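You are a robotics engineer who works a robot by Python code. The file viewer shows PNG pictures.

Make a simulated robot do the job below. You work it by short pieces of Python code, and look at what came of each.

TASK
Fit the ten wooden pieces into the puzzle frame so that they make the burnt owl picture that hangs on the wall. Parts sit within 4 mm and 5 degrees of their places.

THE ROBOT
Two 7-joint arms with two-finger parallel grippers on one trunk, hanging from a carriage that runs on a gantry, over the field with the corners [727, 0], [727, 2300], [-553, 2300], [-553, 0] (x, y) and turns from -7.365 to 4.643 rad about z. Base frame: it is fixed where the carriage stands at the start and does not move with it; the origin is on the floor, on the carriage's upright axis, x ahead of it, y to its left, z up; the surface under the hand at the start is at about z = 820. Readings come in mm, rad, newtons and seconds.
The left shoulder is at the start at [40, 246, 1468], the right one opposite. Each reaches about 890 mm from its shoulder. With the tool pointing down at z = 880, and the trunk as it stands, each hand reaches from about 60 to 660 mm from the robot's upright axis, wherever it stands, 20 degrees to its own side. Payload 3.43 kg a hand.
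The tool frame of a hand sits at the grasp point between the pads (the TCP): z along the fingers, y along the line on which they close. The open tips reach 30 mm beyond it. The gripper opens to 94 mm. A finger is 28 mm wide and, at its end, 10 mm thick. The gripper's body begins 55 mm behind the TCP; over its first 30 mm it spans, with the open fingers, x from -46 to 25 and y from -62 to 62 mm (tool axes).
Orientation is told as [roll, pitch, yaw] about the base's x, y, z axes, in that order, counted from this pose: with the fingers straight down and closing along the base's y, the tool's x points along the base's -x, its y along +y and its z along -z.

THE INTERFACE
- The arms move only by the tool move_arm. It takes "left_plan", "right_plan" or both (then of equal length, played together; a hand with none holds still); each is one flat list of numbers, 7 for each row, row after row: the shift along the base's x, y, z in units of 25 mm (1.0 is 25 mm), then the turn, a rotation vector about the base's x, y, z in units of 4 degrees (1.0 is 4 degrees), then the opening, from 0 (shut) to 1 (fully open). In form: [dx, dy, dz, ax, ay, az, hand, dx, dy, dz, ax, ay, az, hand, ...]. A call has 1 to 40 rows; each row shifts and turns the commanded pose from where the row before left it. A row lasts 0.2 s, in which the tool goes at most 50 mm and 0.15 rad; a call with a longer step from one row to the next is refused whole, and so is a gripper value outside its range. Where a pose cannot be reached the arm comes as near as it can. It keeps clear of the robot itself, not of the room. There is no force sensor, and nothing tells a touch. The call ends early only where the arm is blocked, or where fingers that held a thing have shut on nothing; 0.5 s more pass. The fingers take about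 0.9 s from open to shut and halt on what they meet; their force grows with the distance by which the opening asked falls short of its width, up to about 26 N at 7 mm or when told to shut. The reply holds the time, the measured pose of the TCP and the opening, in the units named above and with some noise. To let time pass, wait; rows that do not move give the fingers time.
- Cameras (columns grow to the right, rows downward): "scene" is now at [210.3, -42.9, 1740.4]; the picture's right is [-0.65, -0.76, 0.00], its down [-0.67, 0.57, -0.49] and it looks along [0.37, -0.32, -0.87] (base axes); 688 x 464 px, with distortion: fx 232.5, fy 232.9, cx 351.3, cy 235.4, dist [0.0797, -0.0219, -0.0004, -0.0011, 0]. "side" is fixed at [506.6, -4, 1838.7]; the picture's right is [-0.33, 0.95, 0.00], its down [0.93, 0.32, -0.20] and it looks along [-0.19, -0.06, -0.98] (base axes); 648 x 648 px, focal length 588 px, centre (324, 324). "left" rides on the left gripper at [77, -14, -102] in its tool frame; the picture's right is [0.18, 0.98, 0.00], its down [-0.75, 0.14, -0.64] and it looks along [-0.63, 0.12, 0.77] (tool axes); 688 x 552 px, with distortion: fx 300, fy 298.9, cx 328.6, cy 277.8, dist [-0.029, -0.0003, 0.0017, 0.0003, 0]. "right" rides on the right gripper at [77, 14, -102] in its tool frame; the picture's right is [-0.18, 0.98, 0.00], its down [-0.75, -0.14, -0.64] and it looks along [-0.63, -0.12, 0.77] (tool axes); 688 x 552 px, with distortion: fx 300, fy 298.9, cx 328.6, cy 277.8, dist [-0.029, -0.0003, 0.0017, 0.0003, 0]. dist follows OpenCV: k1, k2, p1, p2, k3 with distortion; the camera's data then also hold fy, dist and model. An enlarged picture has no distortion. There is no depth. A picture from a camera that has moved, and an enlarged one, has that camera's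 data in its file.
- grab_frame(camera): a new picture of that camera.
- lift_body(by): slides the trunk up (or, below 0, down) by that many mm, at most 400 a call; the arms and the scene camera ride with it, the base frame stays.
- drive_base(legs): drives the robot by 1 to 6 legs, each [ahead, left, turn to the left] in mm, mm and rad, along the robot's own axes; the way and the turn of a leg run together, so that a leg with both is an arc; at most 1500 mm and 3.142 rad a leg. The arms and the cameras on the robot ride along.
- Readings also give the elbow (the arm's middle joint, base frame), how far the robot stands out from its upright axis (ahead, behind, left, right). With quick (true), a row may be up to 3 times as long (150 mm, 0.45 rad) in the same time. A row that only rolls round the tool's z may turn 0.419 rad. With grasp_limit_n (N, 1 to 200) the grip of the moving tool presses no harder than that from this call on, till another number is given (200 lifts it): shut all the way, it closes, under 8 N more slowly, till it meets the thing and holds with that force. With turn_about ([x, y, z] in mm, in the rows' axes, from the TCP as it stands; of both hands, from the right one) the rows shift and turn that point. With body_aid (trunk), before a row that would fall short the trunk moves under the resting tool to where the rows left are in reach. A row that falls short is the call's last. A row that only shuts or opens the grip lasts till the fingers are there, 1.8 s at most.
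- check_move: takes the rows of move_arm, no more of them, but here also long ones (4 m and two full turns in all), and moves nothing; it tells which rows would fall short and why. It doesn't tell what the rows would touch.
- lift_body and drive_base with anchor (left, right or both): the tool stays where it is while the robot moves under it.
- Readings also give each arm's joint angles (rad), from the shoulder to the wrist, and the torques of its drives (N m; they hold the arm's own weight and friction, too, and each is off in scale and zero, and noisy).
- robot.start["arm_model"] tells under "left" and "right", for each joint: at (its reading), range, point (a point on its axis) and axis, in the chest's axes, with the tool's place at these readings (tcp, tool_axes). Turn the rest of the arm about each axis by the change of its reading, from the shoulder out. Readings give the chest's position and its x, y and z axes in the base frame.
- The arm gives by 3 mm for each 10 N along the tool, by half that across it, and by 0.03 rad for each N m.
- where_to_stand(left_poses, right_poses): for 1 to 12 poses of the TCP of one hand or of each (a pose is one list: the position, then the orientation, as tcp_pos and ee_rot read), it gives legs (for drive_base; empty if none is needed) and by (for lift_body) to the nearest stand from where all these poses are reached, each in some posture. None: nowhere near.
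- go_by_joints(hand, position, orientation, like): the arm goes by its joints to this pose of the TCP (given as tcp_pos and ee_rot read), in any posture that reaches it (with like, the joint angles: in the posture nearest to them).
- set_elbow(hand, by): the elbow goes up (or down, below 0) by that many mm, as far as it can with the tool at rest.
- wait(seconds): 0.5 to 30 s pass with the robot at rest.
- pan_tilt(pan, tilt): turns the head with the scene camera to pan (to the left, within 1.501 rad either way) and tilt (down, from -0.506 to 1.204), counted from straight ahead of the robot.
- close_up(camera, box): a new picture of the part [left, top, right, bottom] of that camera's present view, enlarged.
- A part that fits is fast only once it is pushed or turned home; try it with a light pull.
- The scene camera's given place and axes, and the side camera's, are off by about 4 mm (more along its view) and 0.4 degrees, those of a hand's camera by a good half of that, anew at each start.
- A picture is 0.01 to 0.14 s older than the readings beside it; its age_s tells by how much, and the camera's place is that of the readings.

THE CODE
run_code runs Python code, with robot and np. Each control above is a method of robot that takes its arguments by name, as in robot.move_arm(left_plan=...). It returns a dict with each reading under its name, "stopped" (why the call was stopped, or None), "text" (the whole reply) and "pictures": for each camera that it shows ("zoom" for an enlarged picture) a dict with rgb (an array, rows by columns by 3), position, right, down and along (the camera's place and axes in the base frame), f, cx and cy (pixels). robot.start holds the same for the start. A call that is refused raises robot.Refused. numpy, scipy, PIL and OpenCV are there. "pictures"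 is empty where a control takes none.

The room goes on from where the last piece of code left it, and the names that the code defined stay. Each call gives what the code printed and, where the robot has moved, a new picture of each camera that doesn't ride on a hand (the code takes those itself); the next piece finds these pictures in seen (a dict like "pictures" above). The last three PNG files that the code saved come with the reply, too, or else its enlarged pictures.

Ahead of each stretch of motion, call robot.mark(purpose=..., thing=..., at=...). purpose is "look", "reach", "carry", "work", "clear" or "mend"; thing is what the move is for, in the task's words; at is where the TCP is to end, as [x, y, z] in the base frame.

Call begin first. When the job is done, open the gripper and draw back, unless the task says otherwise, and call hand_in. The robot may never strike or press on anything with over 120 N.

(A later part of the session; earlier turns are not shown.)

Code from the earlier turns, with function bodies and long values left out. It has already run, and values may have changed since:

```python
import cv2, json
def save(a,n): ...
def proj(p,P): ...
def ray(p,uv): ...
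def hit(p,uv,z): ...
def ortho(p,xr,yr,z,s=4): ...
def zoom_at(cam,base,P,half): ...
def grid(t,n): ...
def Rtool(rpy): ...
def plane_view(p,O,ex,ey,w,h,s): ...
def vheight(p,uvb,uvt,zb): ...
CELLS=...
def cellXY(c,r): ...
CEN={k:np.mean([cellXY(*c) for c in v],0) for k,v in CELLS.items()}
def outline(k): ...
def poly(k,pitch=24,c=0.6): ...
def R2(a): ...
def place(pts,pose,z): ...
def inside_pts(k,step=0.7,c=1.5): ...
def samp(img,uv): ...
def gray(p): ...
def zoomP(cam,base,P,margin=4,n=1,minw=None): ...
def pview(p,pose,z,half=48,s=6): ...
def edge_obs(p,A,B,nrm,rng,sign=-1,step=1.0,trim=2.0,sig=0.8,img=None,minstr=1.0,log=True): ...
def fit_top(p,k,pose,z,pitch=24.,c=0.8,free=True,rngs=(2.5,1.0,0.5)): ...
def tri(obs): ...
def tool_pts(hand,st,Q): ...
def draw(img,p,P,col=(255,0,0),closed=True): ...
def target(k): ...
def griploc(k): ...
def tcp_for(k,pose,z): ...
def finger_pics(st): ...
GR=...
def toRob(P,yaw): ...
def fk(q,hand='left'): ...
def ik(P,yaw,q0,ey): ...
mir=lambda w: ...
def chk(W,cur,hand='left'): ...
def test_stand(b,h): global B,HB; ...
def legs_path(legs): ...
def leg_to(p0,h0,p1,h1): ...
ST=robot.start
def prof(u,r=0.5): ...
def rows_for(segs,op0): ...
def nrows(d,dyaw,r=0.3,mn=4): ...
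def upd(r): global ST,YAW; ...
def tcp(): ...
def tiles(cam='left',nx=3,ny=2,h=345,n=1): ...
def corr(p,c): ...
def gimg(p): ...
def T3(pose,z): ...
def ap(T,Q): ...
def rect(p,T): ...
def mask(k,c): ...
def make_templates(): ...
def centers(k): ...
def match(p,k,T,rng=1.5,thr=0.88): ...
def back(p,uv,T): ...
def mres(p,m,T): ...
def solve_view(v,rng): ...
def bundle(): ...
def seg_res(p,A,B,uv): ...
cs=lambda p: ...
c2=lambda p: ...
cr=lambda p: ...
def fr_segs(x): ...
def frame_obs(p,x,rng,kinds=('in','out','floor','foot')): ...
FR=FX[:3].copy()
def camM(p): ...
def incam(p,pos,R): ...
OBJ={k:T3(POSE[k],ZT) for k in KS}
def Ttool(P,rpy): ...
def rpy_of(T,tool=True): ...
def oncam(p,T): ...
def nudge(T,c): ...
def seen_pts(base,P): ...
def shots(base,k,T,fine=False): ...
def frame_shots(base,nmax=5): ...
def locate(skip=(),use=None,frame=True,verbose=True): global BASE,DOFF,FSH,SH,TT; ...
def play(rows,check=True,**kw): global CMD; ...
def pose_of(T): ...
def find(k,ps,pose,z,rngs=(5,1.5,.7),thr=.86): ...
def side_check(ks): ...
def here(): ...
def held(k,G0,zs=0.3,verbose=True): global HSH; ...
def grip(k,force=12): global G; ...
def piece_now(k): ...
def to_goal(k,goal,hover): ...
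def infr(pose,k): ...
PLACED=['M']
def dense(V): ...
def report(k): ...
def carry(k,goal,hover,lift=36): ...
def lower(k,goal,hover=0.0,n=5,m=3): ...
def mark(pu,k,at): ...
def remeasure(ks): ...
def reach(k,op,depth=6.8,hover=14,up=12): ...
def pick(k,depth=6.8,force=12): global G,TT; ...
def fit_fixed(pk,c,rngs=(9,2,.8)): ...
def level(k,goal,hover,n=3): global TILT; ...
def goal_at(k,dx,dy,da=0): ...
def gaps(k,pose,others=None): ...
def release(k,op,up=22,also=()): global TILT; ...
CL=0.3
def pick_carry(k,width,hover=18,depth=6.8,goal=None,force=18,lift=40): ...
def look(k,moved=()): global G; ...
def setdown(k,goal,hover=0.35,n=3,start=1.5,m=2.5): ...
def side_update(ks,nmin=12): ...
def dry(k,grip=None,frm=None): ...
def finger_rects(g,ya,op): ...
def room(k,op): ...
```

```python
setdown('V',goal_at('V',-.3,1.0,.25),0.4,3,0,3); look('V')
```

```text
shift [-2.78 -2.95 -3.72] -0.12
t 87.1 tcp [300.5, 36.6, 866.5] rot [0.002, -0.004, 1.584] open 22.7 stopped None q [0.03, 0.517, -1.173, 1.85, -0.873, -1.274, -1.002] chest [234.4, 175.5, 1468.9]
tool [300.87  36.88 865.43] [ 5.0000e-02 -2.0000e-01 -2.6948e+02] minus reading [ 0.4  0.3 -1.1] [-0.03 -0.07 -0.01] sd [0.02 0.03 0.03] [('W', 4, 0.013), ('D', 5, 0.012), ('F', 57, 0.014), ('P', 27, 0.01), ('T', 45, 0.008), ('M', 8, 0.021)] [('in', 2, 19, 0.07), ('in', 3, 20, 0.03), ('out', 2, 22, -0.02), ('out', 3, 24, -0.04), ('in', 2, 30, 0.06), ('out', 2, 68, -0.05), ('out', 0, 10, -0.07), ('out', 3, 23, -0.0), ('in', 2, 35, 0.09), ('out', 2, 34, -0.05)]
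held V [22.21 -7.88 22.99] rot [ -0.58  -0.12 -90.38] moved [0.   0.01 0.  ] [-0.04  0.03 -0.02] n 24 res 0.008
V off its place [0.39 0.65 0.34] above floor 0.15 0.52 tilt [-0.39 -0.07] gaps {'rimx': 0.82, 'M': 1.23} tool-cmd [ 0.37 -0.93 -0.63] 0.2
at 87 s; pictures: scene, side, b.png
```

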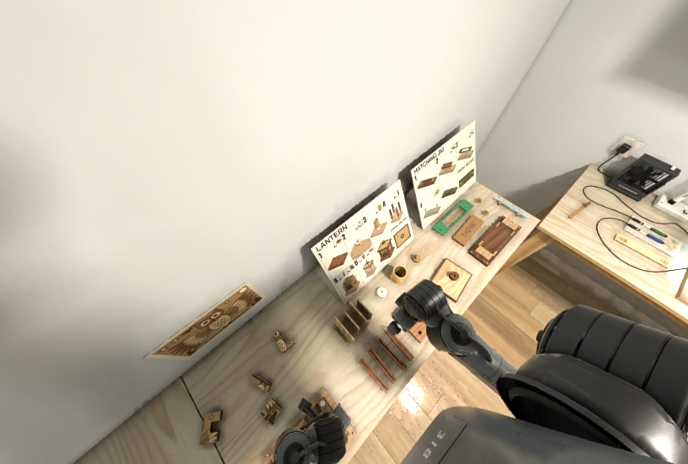

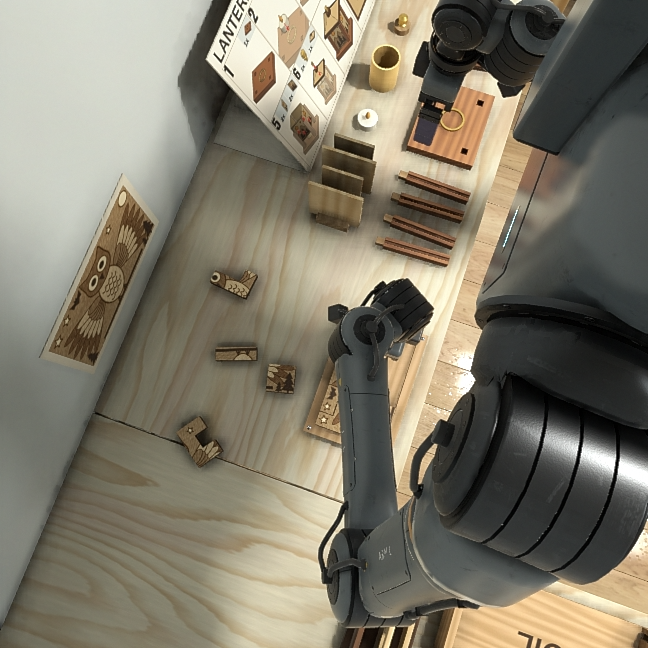

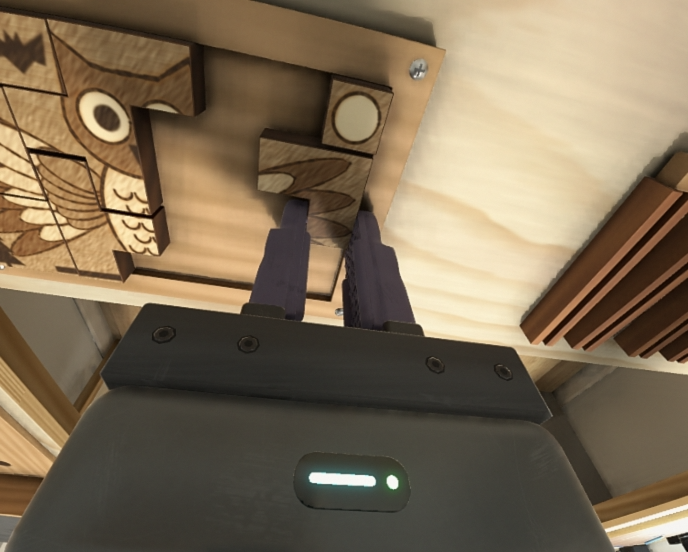

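```python
play(rows_for([([-0.6,0,-0.05,0,0],0,1)],0)); look('V')
release('V',36); side_check('U'); dry('U')
reach('U',86,depth=7.2)
```

```text
t 87.8 tcp [299.4, 36.3, 864.4] rot [0.002, -0.004, 1.584] open 22.7 stopped None q [0.03, 0.513, -1.173, 1.848, -0.873, -1.278, -1.002] chest [234.5, 175.5, 1468.9]
tool [299.8   37.23 865.26] [ 1.0000e-02 -2.0000e-01 -2.6948e+02] minus reading [0.4 0.9 0.9] [-0.03 -0.11 -0.  ] sd [0.02 0.03 0.04] [('W', 2, 0.006), ('D', 5, 0.012), ('F', 57, 0.011), ('P', 25, 0.008), ('T', 45, 0.006), ('M', 8, 0.018)] [('in', 2, 19, 0.06), ('in', 3, 20, 0.04), ('out', 2, 24, -0.05), ('out', 3, 23, -0.02), ('in', 2, 36, 0.06), ('out', 2, 68, -0.02), ('out', 0, 10, -0.06), ('out', 3, 22, -0.02), ('in', 2, 14, 0.09), ('out', 2, 50, -0.0)]
held V [22.21 -7.88 22.99] rot [ -0.59  -0.11 -90.37] moved [-0. -0.  0.] [-0.01  0.01 -0.01] n 24 res 0.009
V off its place [-0.65  0.99  0.35] above floor -0.03 0.37 tilt [-0.39 -0.1 ] gaps {'rimx': -0.22, 'M': 1.58} tool-cmd [-0.11 -0.58 -0.75] 0.2
t 89.5 tcp [299.1, 36.9, 887.4] rot [0.002, -0.004, 1.584] open 36.1 stopped None q [-0.075, 0.478, -1.014, 1.911, -1.04, -1.356, -0.969] chest [234.4, 175.6, 1468.9]
tool [300.43  37.   888.05] [ 4.0000e-02 -2.2000e-01 -2.6945e+02] minus reading [1.3 0.1 0.7] [-0.01 -0.07  0.02] sd [0.02 0.03 0.03] [('W', 19, 0.005), ('D', 14, 0.017), ('F', 57, 0.011), ('P', 46, 0.007), ('T', 45, 0.008), ('M', 8, 0.015)] [('in', 2, 24, 0.04), ('in', 3, 22, 0.05), ('out', 2, 30, -0.03), ('out', 3, 44, -0.02), ('in', 2, 24, 0.06), ('out', 1, 13, -0.05), ('out', 2, 66, -0.03), ('out', 3, 28, -0.02), ('in', 2, 37, 0.09), ('out', 2, 39, -0.03)]
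V lies at [-0.62  0.71  0.29] 20 0.015 {'rimx': -0.16, 'M': 1.31}
U (array([-0.01, -0.  ]), np.float64(-0.0), 57, 0.006)
U None [-215. -180.] every row is in reach
t 92.8 tcp [568.6, -204.1, 869.9] rot [0.0, -0.002, 2.531] open 86.4 stopped None q [0.129, 0.745, -0.485, 1.47, -1.176, -0.78, -0.553] chest [234.4, 175.5, 1468.6]
tool [ 568.92 -205.42  871.06] [ 0.0000e+00 -8.0000e-02 -2.1524e+02] minus reading [ 0.3 -1.3  1.2] [-0.02 -0.03 -0.03] sd [0.08 0.07 0.09] [('U', 56, 0.009)] []
err [ 0.06 -1.6  14.26] 0.07
at 93 s; pictures: scene, side, b.png, c.png, a.png
```

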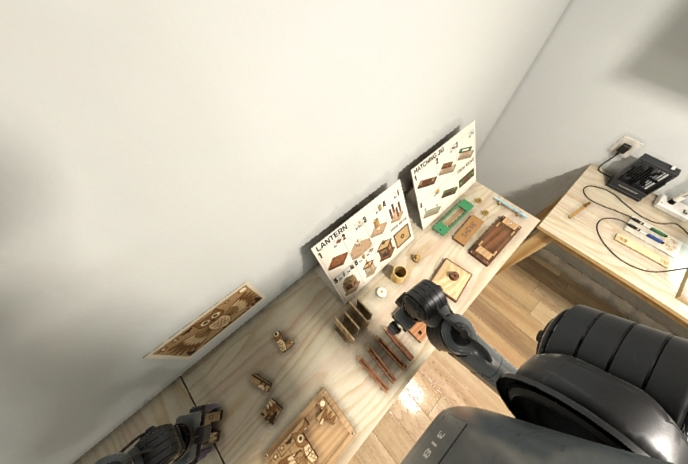

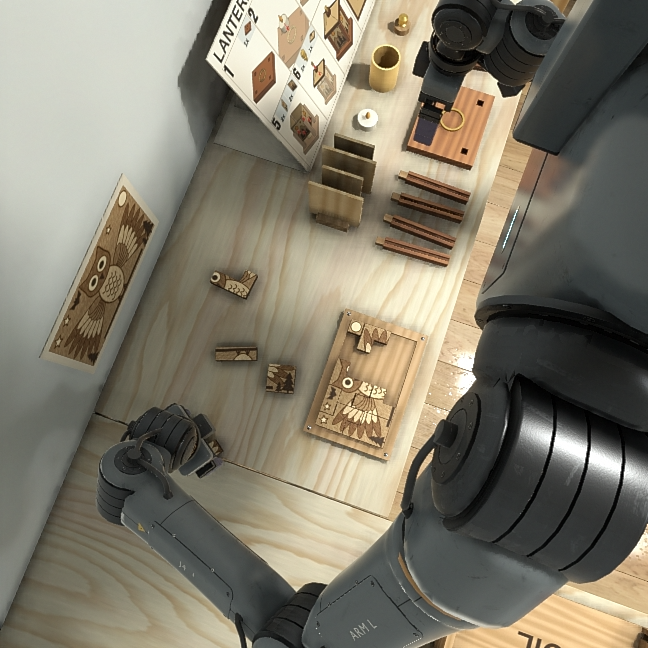

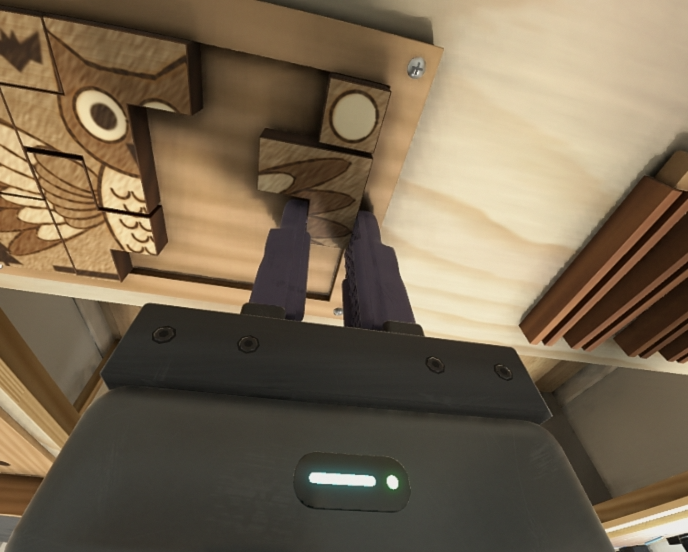

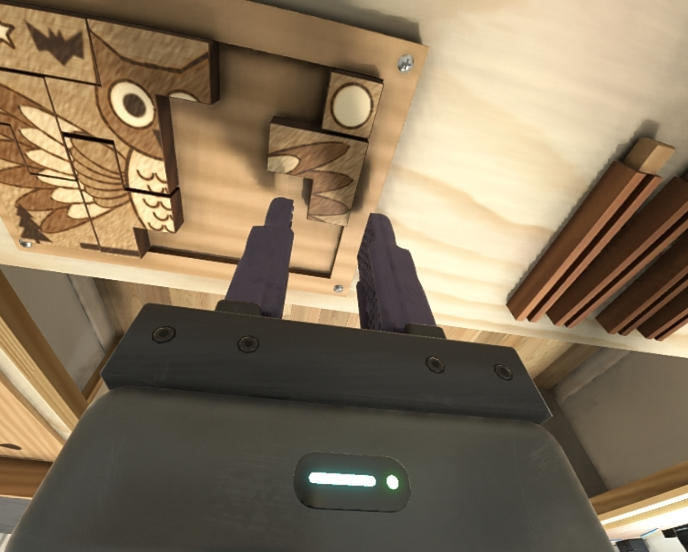

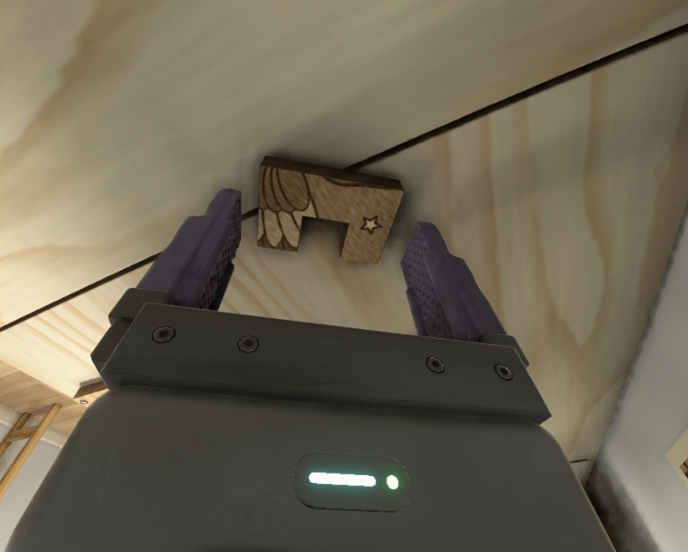

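```python
print(ST['left_elbow']); side_update('VF'); side_check('M')
def sidegaps(k,pose,rim=False):
    """smallest gap towards +x,-x,+y,-y between the cells of k and the neighbouring cells"""
    pose=np.array([pose[0],pose[1],pose[-1]]); own={c:o for o in PLACED if o!=k for c in CELLS[o]}; out={}
    for nm,dc,n in(('+x',(-1,0),(1,0)),('-x',(1,0),(-1,0)),('+y',(0,1),(0,1)),('-y',(0,-1),(0,-1))):
        n=np.array(n,float); t=np.array([-n[1],n[0]]); gs=[]
        for c in CELLS[k]:
            c2=(c[0]+dc[0],c[1]+dc[1])
            if c2 in CELLS[k]: continue
            P=place((cellXY(*c)-CEN[k])*24+n*(12-CL)+np.outer([-1,1],t)*(12-CL),pose,0)[:,:2]
            if c2 in own:
                o=own[c2]; po=pose_of(OBJ[o]); L=(P-po[:2])@R2(po[2]); gs+=list(((cellXY(*c2)-CEN[o])*24-L)@n-(12-CL))
            elif rim and not(0<=c2[0]<8 and 0<=c2[1]<5):
                L=(P-FR[:2])@R2(FR[2]); gs+=list(np.abs(n)@[96+CL,60+CL]-L@n)
        if gs: out[nm]=round(float(min(gs)),2)
    return out
def best(k,da=None):
    bb=(-9,)
    for a in (np.arange(-.6,.61,.1) if da is None else [da]):
        g=sidegaps(k,goal_at(k,0,0,a)); dx=(g['+x']-g['-x'])/2; dy=(g['+y']-g['-y'])/2; mx=(g['+x']+g['-x'])/2; my=(g['+y']+g['-y'])/2
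        if min(mx,my)+.2*max(mx,my)>bb[0]: bb=(min(mx,my)+.2*max(mx,my),dx,dy,a,mx,my)
    print('best entry',np.round(bb[1:],2)); return goal_at(k,*bb[1:4])
gU=best('U')
pick_carry('U',71.4,hover=19.5,depth=7.0,goal=gU,force=20,lift=44); print(sidegaps('U',piece_now('U')[0]))
```

```text
[691.6, 52.0, 1213.2]
V (side) lies at [-0.58  0.69  0.28] 33 0.006
F (side) lies at [ 0.95 -0.72 -0.1 ] 57 0.007
M (array([ 0.04, -0.05]), np.float64(-0.01), 8, 0.006)
best entry [0.29 0.84 0.3  1.02 0.6 ]
t 94.8 tcp [568.4, -202.9, 855.2] rot [0.0, -0.001, 2.531] open 71.1 stopped None q [0.127, 0.733, -0.508, 1.429, -1.117, -0.775, -0.604] chest [234.4, 175.5, 1468.6]
held U [ 4.82 -0.04 21.89] rot [ 8.0000e-02  8.0000e-02 -1.7995e+02] moved [-0.01 -0.04 -1.1 ] [ 0.08 -0.15 -0.05] n 46 res 0.011
plan [-234.39989517  210.58498915   26.39678298    0.61703162]
t 98.5 tcp [334.5, 7.7, 881.0] rot [0.005, 0.002, -3.139] open 70.7 stopped None q [-0.086, 0.546, -0.923, 1.918, -1.021, -1.285, 0.499] chest [234.4, 175.5, 1468.6]
tool [335.55   7.89 881.94] [ 2.0000e-01  1.1000e-01 -1.8021e+02] minus reading [1.  0.2 0.9] [ 0.09  0.   -0.13] sd [0.02 0.01 0.02] [('L', 43, 0.01), ('D', 9, 0.016), ('F', 54, 0.013), ('O', 45, 0.009), ('T', 15, 0.017), ('V', 17, 0.011), ('M', 3, 0.028)] [('in', 2, 28, 0.06), ('in', 3, 7, 0.03), ('out', 0, 9, 0.06), ('out', 3, 50, -0.09), ('out', 0, 26, 0.07), ('in', 2, 44, 0.03), ('out', 2, 14, -0.0), ('out', 0, 12, -0.01), ('in', 2, 24, 0.11), ('out', 2, 13, -0.04)]
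held U [ 4.82 -0.05 21.9 ] rot [ 5.0000e-02  7.0000e-02 -1.7992e+02] moved [ 0.   -0.01  0.01] [-0.03  0.01 -0.03] n 32 res 0.012
U off its place [1.49 1.84 0.07] above floor 17.94 18.16 tilt [-0.15 -0.05] gaps {'rimy': 2.4, 'M': 2.17, 'F': -0.03, 'V': -0.48} tool-cmd [ 1.14 -0.47 -1.2 ] -0.19
{'+x': -0.03, '-x': 2.17, '+y': -0.48, '-y': 1.6}
at 98 s; pictures: scene, side, a.png, b.png
```

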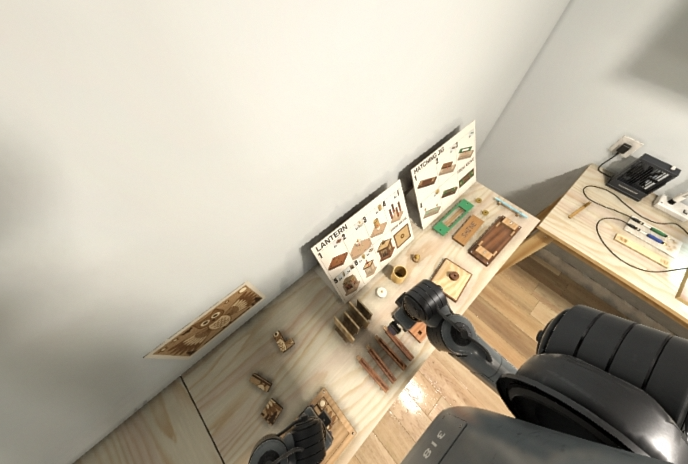

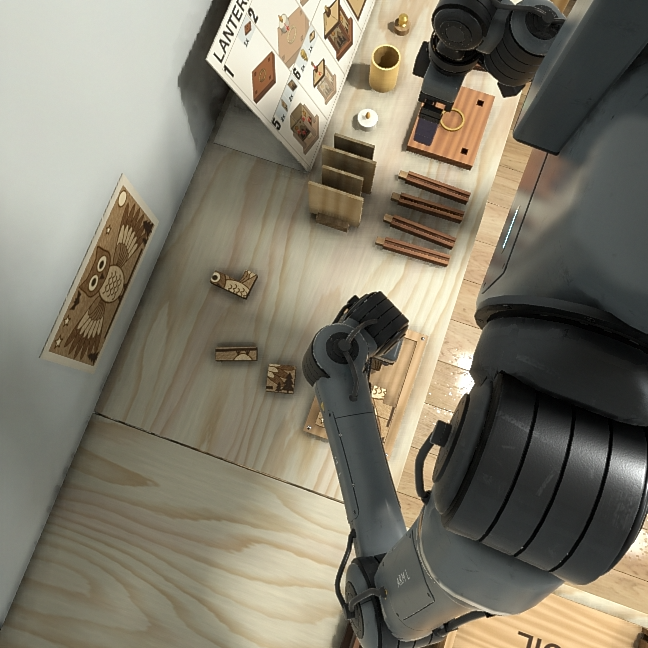

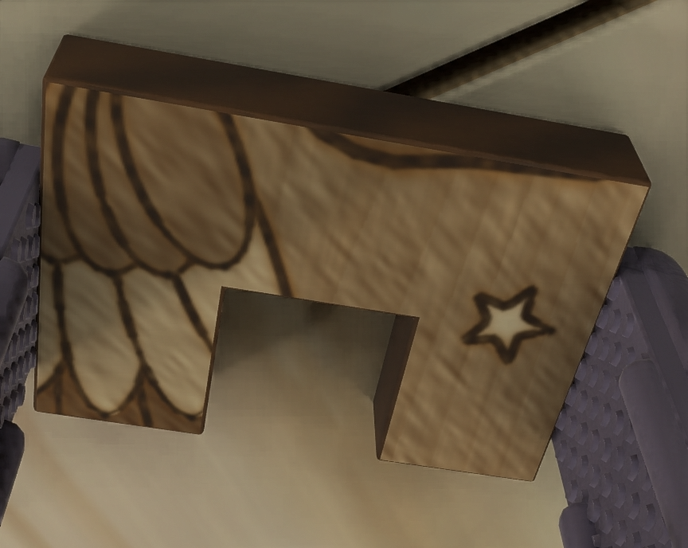

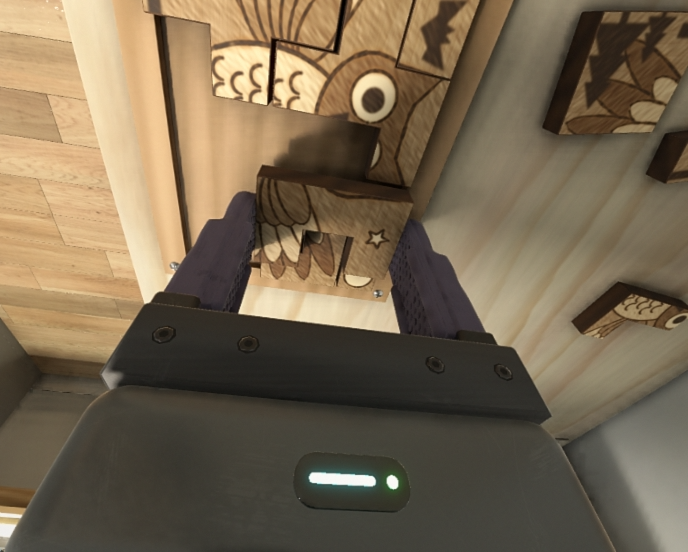

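```python
lower('U',goal_at('U',.35,.85,.15),15.7,3,3); look('U'); print(sidegaps('U',piece_now('U')[0]))
```

```text
shift [-1.14 -0.99 -2.35] 0.08
t 99.3 tcp [331.9, 6.6, 879.0] rot [0.004, 0.001, -3.134] open 70.7 stopped None q [-0.082, 0.539, -0.927, 1.908, -1.011, -1.285, 0.499] chest [234.4, 175.5, 1468.6]
tool [333.15   6.81 880.21] [ 1.3000e-01  1.0000e-01 -1.7973e+02] minus reading [1.3 0.2 1.2] [ 0.1  -0.04  0.06] sd [0.02 0.01 0.03] [('L', 42, 0.011), ('D', 6, 0.008), ('F', 51, 0.014), ('O', 43, 0.012), ('T', 13, 0.02), ('V', 15, 0.018), ('M', 3, 0.016)] [('in', 3, 6, -0.0), ('out', 0, 10, 0.06), ('out', 3, 47, -0.09), ('in', 2, 41, 0.06), ('out', 2, 5, 0.03), ('out', 0, 23, 0.11), ('in', 2, 25, 0.11), ('out', 2, 11, -0.04), ('out', 0, 11, 0.0)]
held U [ 4.82 -0.05 21.9 ] rot [ 5.0000e-02  6.0000e-02 -1.7992e+02] moved [-0.    0.    0.01] [0.   0.01 0.  ] n 32 res 0.01
U off its place [-0.91  0.83  0.55] above floor 16.25 16.38 tilt [-0.07 -0.04] gaps {'rimy': 1.18, 'M': -0.12, 'F': 2.06, 'V': 0.07} tool-cmd [-0.11 -0.57 -0.58] 0.21
{'+x': 2.06, '-x': -0.13, '+y': 0.62, '-y': 0.47}
at 99 s; pictures: scene, side, b.png
```

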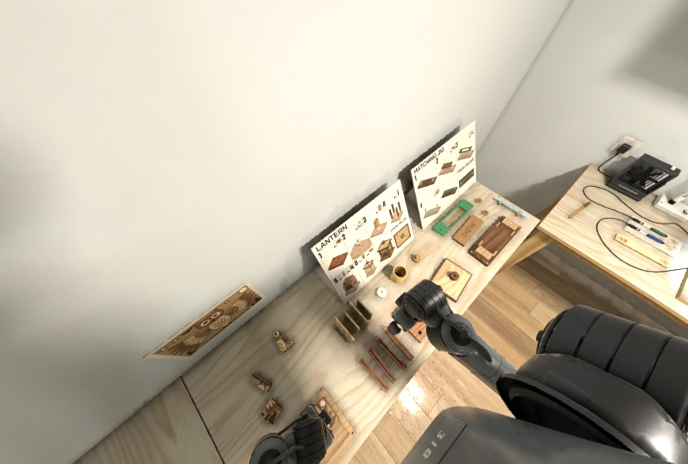

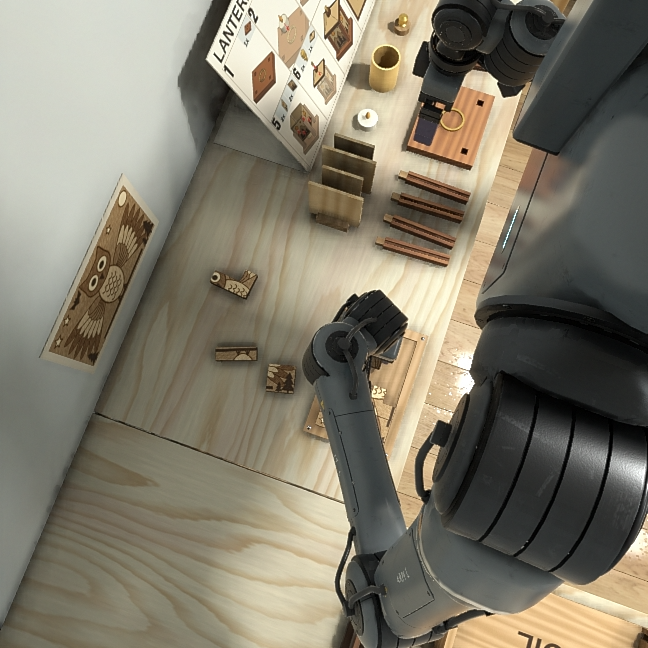

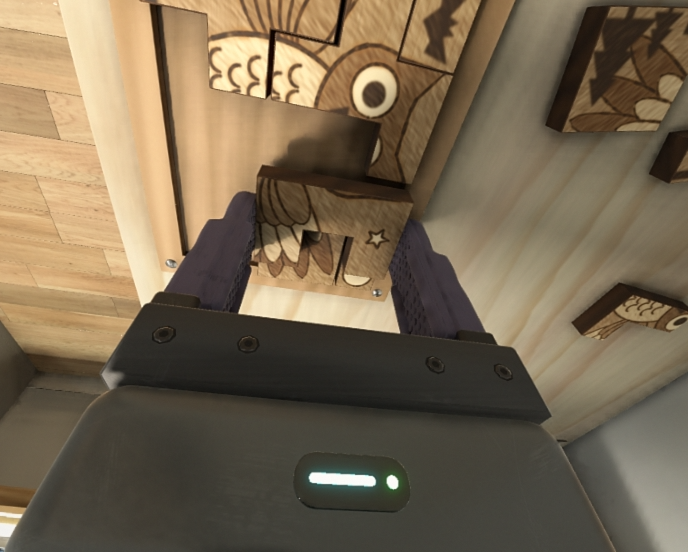

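```python
play(rows_for([([0,0,-0.9,0,0],0,1)],0)); look('U'); print(sidegaps('U',piece_now('U')[0]))
```

```text
t 99.8 tcp [333.7, 6.5, 879.6] rot [0.004, 0.001, -3.134] open 70.7 stopped None q [-0.077, 0.543, -0.935, 1.906, -1.0, -1.281, 0.496] chest [234.4, 175.5, 1468.6]
tool [333.16   6.76 879.12] [ 1.4000e-01  1.0000e-01 -1.7974e+02] minus reading [-0.5  0.3 -0.5] [ 0.09 -0.04  0.05] sd [0.02 0.01 0.02] [('L', 42, 0.011), ('D', 6, 0.015), ('F', 51, 0.013), ('O', 43, 0.013), ('T', 12, 0.03), ('V', 15, 0.02), ('M', 3, 0.031)] [('in', 2, 30, 0.06), ('in', 3, 7, 0.06), ('out', 3, 50, -0.09), ('out', 0, 33, 0.08), ('out', 3, 26, -0.06), ('in', 2, 39, 0.1), ('out', 2, 9, -0.0), ('out', 0, 12, -0.01), ('in', 2, 27, 0.03), ('out', 2, 5, 0.02)]
held U [ 4.82 -0.05 21.9 ] rot [ 6.0000e-02  6.0000e-02 -1.7992e+02] moved [-0. -0.  0.] [0.01 0.   0.  ] n 32 res 0.01
U off its place [-0.91  0.78  0.54] above floor 15.16 15.29 tilt [-0.08 -0.04] gaps {'rimy': 1.14, 'M': -0.12, 'F': 2.07, 'V': 0.08} tool-cmd [-0.1  -0.61 -0.76] 0.2
{'+x': 2.07, '-x': -0.13, '+y': 0.67, '-y': 0.43}
at 100 s; pictures: scene, side, b.png
```

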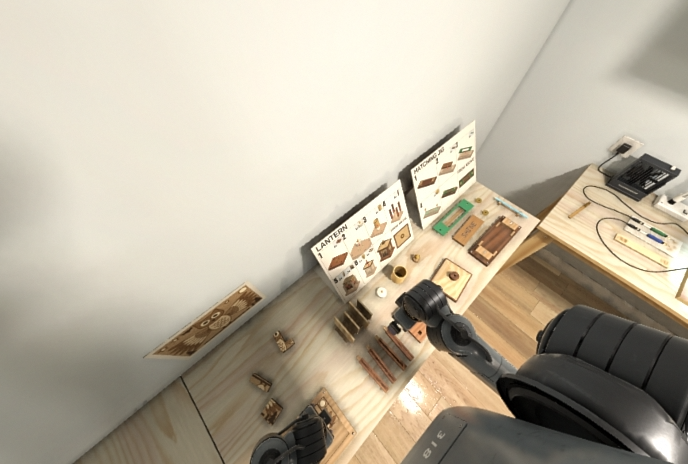

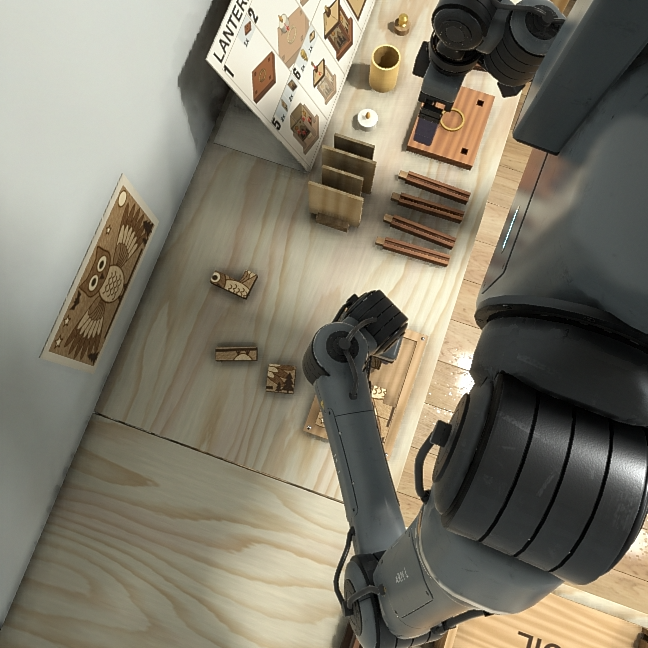

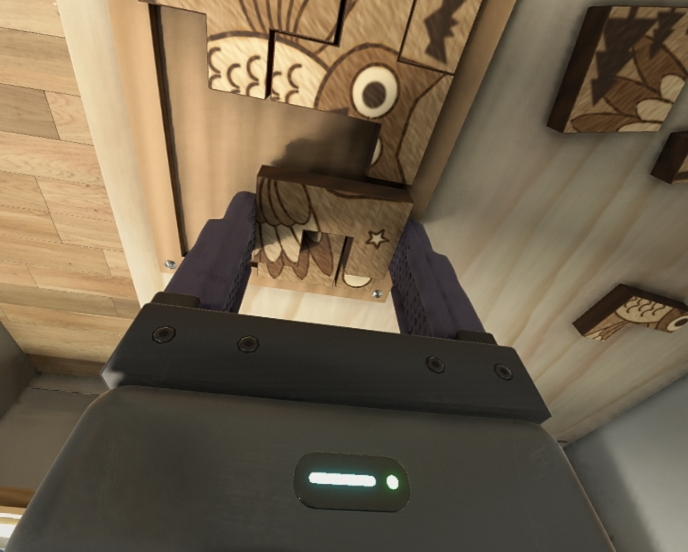

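```python
play(rows_for([([0.65,0.1,0,0,0],0,1)],0)); look('U'); print(sidegaps('U',piece_now('U')[0]))
```

```text
t 100.3 tcp [333.7, 7.5, 878.9] rot [0.004, 0.001, -3.134] open 70.7 stopped None q [-0.077, 0.546, -0.935, 1.908, -0.998, -1.278, 0.494] chest [234.5, 175.5, 1468.6]
tool [334.57   6.81 879.09] [ 1.5000e-01  9.0000e-02 -1.7971e+02] minus reading [ 0.9 -0.7  0.2] [ 0.08 -0.03  0.08] sd [0.02 0.01 0.02] [('L', 43, 0.008), ('D', 8, 0.014), ('F', 53, 0.016), ('O', 43, 0.009), ('T', 14, 0.021), ('V', 17, 0.01), ('M', 3, 0.041)] [('in', 2, 31, 0.06), ('in', 3, 5, 0.03), ('out', 0, 6, 0.07), ('out', 3, 51, -0.09), ('in', 0, 5, 0.22), ('out', 0, 31, 0.09), ('out', 3, 25, -0.08), ('in', 2, 39, 0.1), ('out', 2, 10, -0.0), ('out', 0, 15, -0.03), ('in', 2, 28, 0.03)]
held U [ 4.82 -0.05 21.9 ] rot [ 6.0000e-02  6.0000e-02 -1.7992e+02] moved [-0.  0. -0.] [-0. -0. -0.] n 32 res 0.01
U off its place [0.5  0.83 0.57] above floor 15.12 15.26 tilt [-0.09 -0.03] gaps {'rimy': 1.17, 'M': 1.29, 'F': 0.64, 'V': 0.45} tool-cmd [ 0.66 -0.66 -0.8 ] 0.23
{'+x': 0.64, '-x': 1.28, '+y': 0.63, '-y': 0.45}
at 100 s; pictures: scene, side, b.png
```

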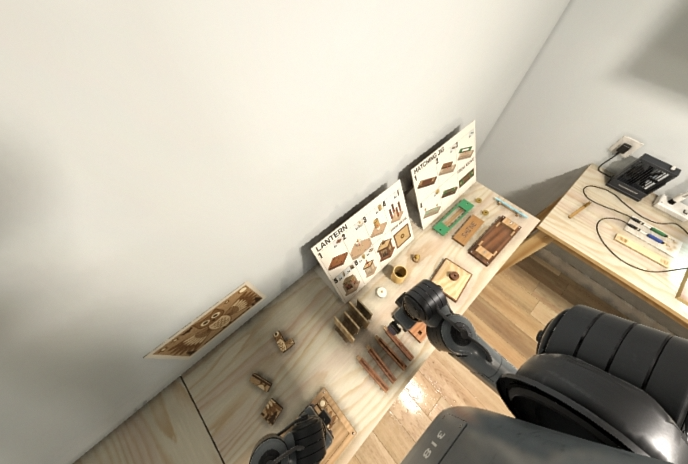

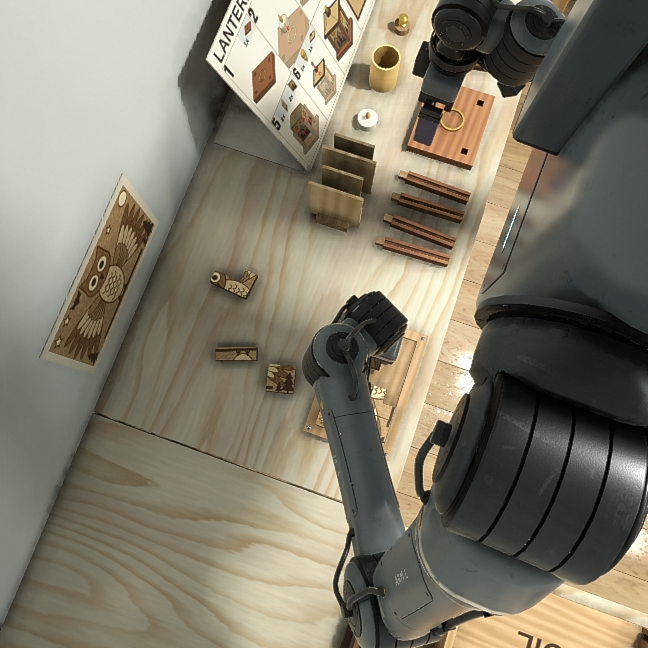

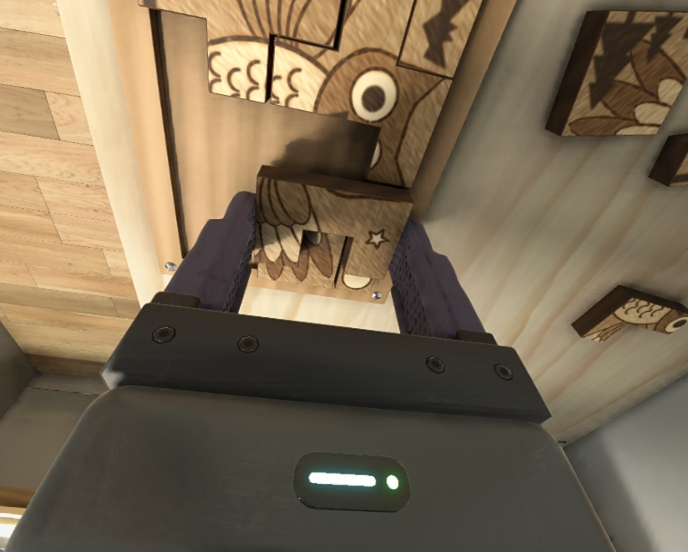

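```python
def insert(dzs,dxy=None):
    rows=np.zeros((len(dzs),7)); rows[:,2]=np.array(dzs)/25
    if dxy is not None: rows[:,:2]=np.array(dxy)/25
    play(rows)
insert([-1,-1.4,-2.6,-3.4,-2.8,-1.2],[[0,0],[0,0],[-.15,0],[-.2,0],[-.15,0],[0,0]]); look('U','VF'); print(sidegaps('U',piece_now('U')[0],True))
```

```text
t 101.9 tcp [332.9, 8.2, 864.8] rot [0.004, 0.001, -3.132] open 70.7 stopped None q [-0.031, 0.569, -1.019, 1.873, -0.892, -1.241, 0.456] chest [234.4, 175.5, 1468.6]
tool [333.72   7.49 865.98] [ 1.600e-01  1.000e-01 -1.797e+02] minus reading [ 0.8 -0.7  1.2] [ 0.07 -0.05 -0.02] sd [0.02 0.02 0.03] [('L', 34, 0.008), ('D', 6, 0.011), ('O', 30, 0.015), ('T', 12, 0.018), ('M', 8, 0.031)] [('in', 0, 5, 0.12), ('in', 3, 8, 0.02), ('out', 0, 6, 0.06), ('out', 3, 47, -0.07), ('in', 2, 38, 0.09), ('out', 3, 7, -0.04), ('out', 0, 27, 0.11), ('in', 2, 23, 0.11), ('out', 2, 9, 0.0), ('out', 0, 15, 0.01)]
held U [ 4.82 -0.05 21.9 ] rot [ 4.0000e-02  8.0000e-02 -1.7992e+02] moved [ 0. -0.  0.] [-0.02 -0.02 -0.  ] n 31 res 0.012
V lies at [-0.57  0.75  0.38] 33 0.009 {'rimx': -0.15, 'M': 1.32}
F lies at [ 0.94 -0.73 -0.12] 51 0.014 {'rimy': -0.15, 'D': 0.2, 'W': -0.02, 'T': 0.36}
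U off its place [-0.35  1.5   0.58] above floor 2.0 2.16 tilt [-0.12 -0.02] gaps {'rimy': 1.84, 'M': 0.45, 'F': 1.47, 'V': 0.06} tool-cmd [ 0.31  0.02 -1.51] 0.24
{'+x': 1.47, '-x': 0.44, '+y': 0.06, '-y': 1.06}
at 102 s; pictures: scene, side, b.png
```

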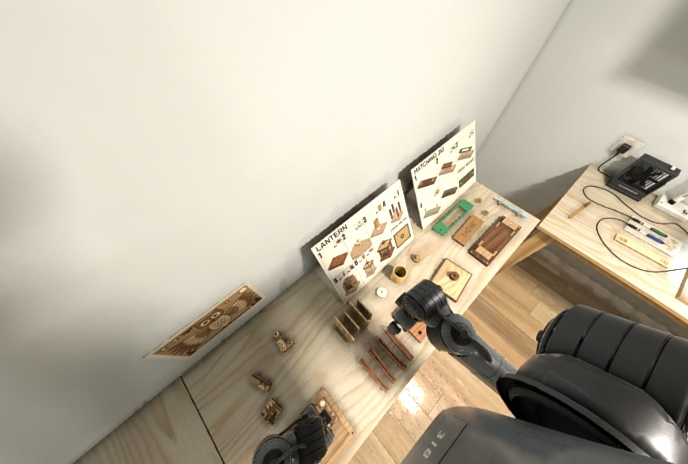

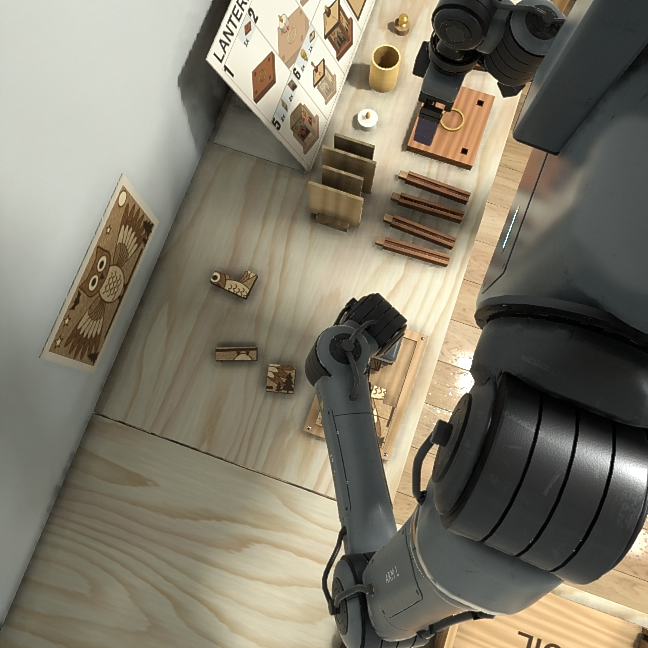

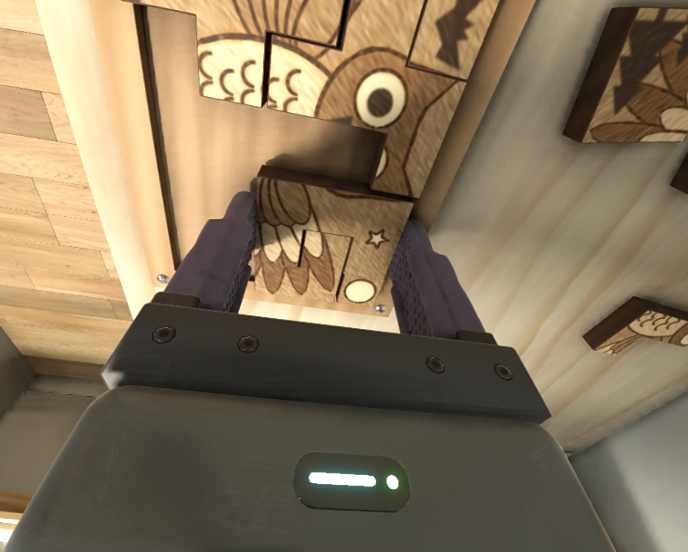

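```python
setdown('U',goal_at('U',-.45,-.15,.48),0.2,2,0,2); look('U','VF'); print(sidegaps('U',piece_now('U')[0],True))
```

```text
shift [-0.11 -1.64 -1.88] -0.1
t 102.5 tcp [334.3, 5.4, 861.8] rot [0.004, 0.001, -3.134] open 70.7 stopped None q [-0.024, 0.567, -1.023, 1.864, -0.885, -1.236, 0.45] chest [234.4, 175.5, 1468.6]
tool [333.85   5.59 863.95] [ 1.5000e-01  1.3000e-01 -1.7973e+02] minus reading [-0.4  0.2  2.2] [ 0.08 -0.07  0.07] sd [0.02 0.02 0.03] [('L', 33, 0.007), ('D', 6, 0.014), ('O', 30, 0.014), ('T', 11, 0.02), ('M', 8, 0.033)] [('in', 3, 7, 0.02), ('out', 0, 9, 0.04), ('out', 3, 46, -0.08), ('in', 2, 38, 0.09), ('out', 3, 11, -0.05), ('out', 0, 23, 0.11), ('in', 2, 24, 0.12), ('out', 2, 7, -0.02), ('out', 0, 22, 0.1)]
held U [ 4.81 -0.05 21.91] rot [ 4.0000e-02  8.0000e-02 -1.7992e+02] moved [-0.  0.  0.] [-0.  0. -0.] n 31 res 0.011
V lies at [-0.5  -0.05 -0.18] 33 0.011 {'rimx': 0.04, 'M': 0.63}
F lies at [ 0.95 -0.73 -0.12] 51 0.014 {'rimy': -0.15, 'D': 0.19, 'W': -0.03, 'T': 0.35}
U off its place [-0.2  -0.4   0.56] above floor -0.03 0.14 tilt [-0.11 -0.05] gaps {'rimy': -0.05, 'M': 0.59, 'F': 1.33, 'V': 0.01} tool-cmd [ 0.55 -0.24 -1.65] 0.32
{'+x': 1.33, '-x': 0.48, '+y': 0.89, '-y': -0.05}
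at 103 s; pictures: scene, side, b.png
```

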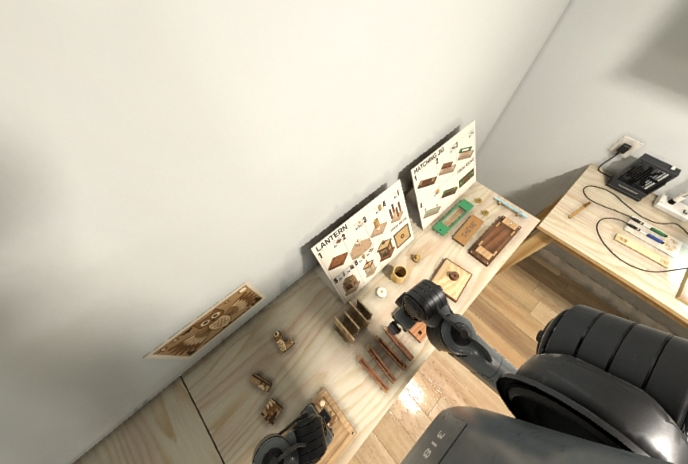

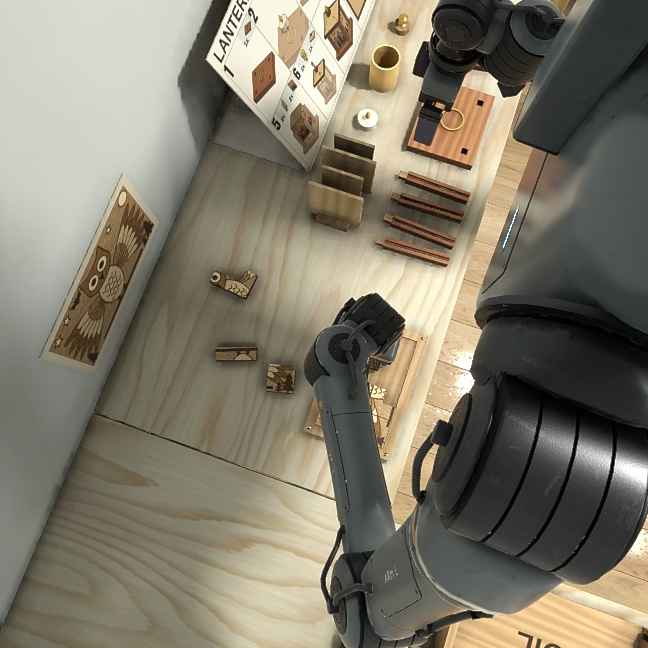

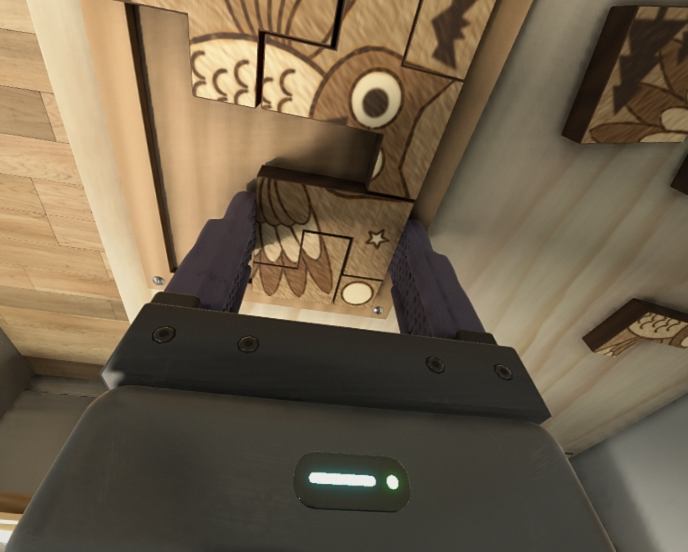

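```python
release('U',84,also='V'); side_check('O'); dry('O')
reach('O',60,depth=7.0)
```

```text
t 104.5 tcp [333.2, 6.0, 886.2] rot [0.004, -0.001, -3.134] open 84.0 stopped None q [-0.112, 0.52, -0.871, 1.925, -1.075, -1.307, 0.513] chest [234.4, 175.5, 1468.6]
tool [333.63   5.35 887.06] [ 1.5000e-01  2.0000e-02 -1.7971e+02] minus reading [ 0.4 -0.7  0.9] [ 0.08 -0.08  0.09] sd [0.02 0.01 0.02] [('L', 45, 0.007), ('D', 6, 0.005), ('F', 52, 0.014), ('O', 48, 0.011), ('T', 13, 0.021), ('M', 8, 0.046)] [('in', 0, 5, -0.06), ('in', 2, 24, 0.07), ('in', 3, 10, 0.05), ('out', 0, 14, 0.05), ('out', 3, 51, -0.08), ('out', 0, 18, -0.03), ('in', 2, 39, 0.07), ('in', 3, 8, 0.07), ('out', 2, 13, 0.03), ('in', 2, 26, 0.11), ('out', 2, 11, 0.0), ('in', 0, 5, -0.06), ('out', 0, 36, 0.0), ('out', 3, 23, -0.05)]
V lies at [-0.51 -0.12 -0.21] 33 0.006 {'rimx': 0.02, 'M': 0.56, 'U': 0.08}
U lies at [-0.09 -0.42  0.51] 36 0.011 {'rimy': -0.05, 'M': 0.68, 'F': 1.26, 'V': 0.08}
O (array([-0.  ,  0.01]), np.float64(-0.01), 49, 0.004)
O None [-167.  -90.] every row is in reach
t 106.7 tcp [426.5, -111.6, 869.6] rot [0.0, -0.003, -2.898] open 58.8 stopped None q [-0.073, 0.527, -0.499, 1.737, -1.201, -1.119, 0.483] chest [234.4, 175.5, 1468.7]
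tool [ 427.36 -112.07  870.43] [-1.3000e-01 -4.0000e-02 -1.6639e+02] minus reading [ 0.9 -0.5  0.8] [ 0.16 -0.1  -0.12] sd [0.02 0.02 0.02] [('W', 35, 0.01), ('D', 21, 0.015), ('F', 56, 0.011), ('I', 10, 0.024), ('O', 49, 0.012), ('T', 4, 0.019), ('U', 49, 0.018), ('V', 33, 0.011)] []
err [ 1.33 -0.59 13.43] 0.21
at 107 s; pictures: scene, side, c.png, a.png
```

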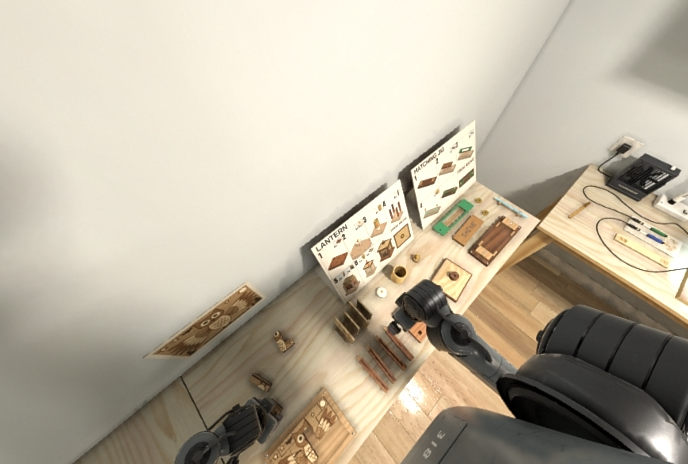

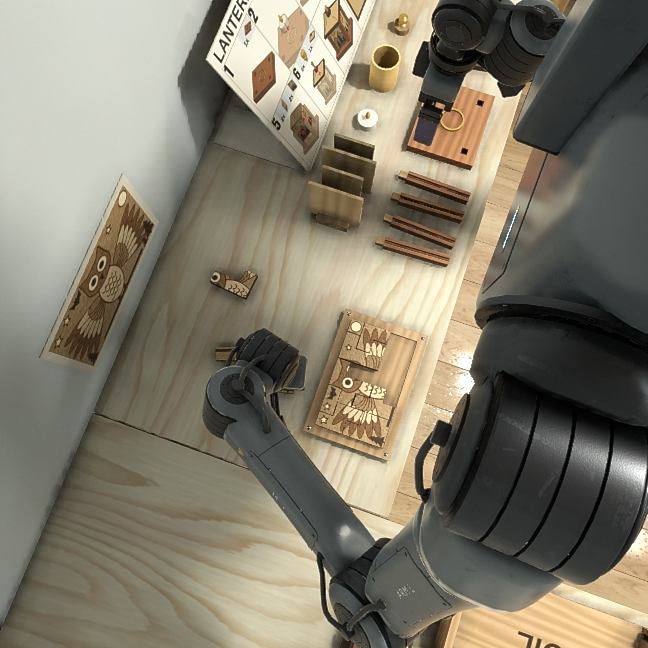

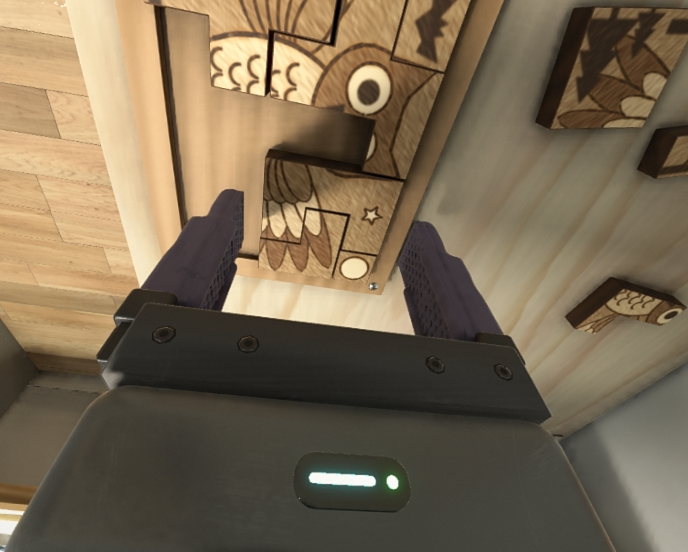

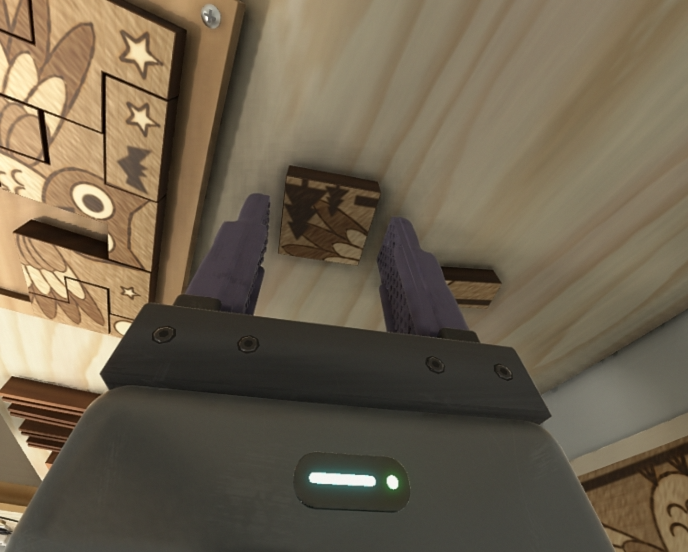

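```python
side_update('UVF')
pick_carry('O',47.4,hover=9.5,depth=6.8,goal=goal_at('O',3,4),force=18,lift=44)
```

```text
U (side) lies at [-0.08 -0.39  0.51] 57 0.009
V (side) lies at [-0.51 -0.06 -0.19] 33 0.006
F (side) lies at [ 0.95 -0.72 -0.1 ] 57 0.007
t 108.9 tcp [424.4, -111.6, 855.6] rot [-0.003, 0.002, -2.909] open 46.5 stopped None q [-0.063, 0.538, -0.546, 1.7, -1.101, -1.1, 0.41] chest [234.4, 175.5, 1468.7]
held O [ 0.92 -0.08 22.42] rot [-8.000e-02 -9.000e-02  9.005e+01] moved [ 0.91 -0.13 -0.78] [ 0.04 -0.11 -0.05] n 49 res 0.015
plan [-110.14968408  180.66047246   16.7206628     1.33262882]
t 113.1 tcp [314.6, 69.2, 873.3] rot [0.005, -0.001, -1.575] open 46.5 stopped None q [-0.145, 0.595, -1.159, 1.957, -0.398, -1.339, 1.67] chest [234.4, 175.5, 1469.2]
tool [315.13  69.44 873.82] [ 2.300e-01  4.000e-02 -9.053e+01] minus reading [0.5 0.2 0.5] [ 0.1   0.06 -0.06] sd [0.02 0.03 0.03] [('W', 33, 0.007), ('F', 7, 0.016), ('P', 61, 0.011), ('T', 45, 0.007), ('U', 22, 0.011), ('V', 23, 0.013)] [('in', 1, 6, -0.01), ('out', 1, 65, -0.05), ('floor', 1, 10, 0.0), ('foot', 2, 44, 0.03), ('in', 3, 16, 0.04), ('out', 3, 23, 0.04), ('foot', 2, 24, -0.0), ('foot', 2, 61, -0.0), ('in', 3, 6, -0.01), ('out', 3, 18, -0.03), ('foot', 2, 28, 0.0)]
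held O [ 0.81 -0.06 22.52] rot [-1.900e-01 -8.000e-02  9.001e+01] moved [-0.11  0.02  0.1 ] [ 0.02 -0.11  0.03] n 40 res 0.013
O off its place [ 2.48  4.16 -0.31] above floor 9.12 9.48 tilt [-0.15 -0.3 ] gaps {'rimx': 2.95, 'rimy': -3.69, 'V': 4.86, 'U': 5.02} tool-cmd [ 0.57 -0.33 -0.67] -0.07
at 113 s; pictures: scene, side, a.png, b.png
```

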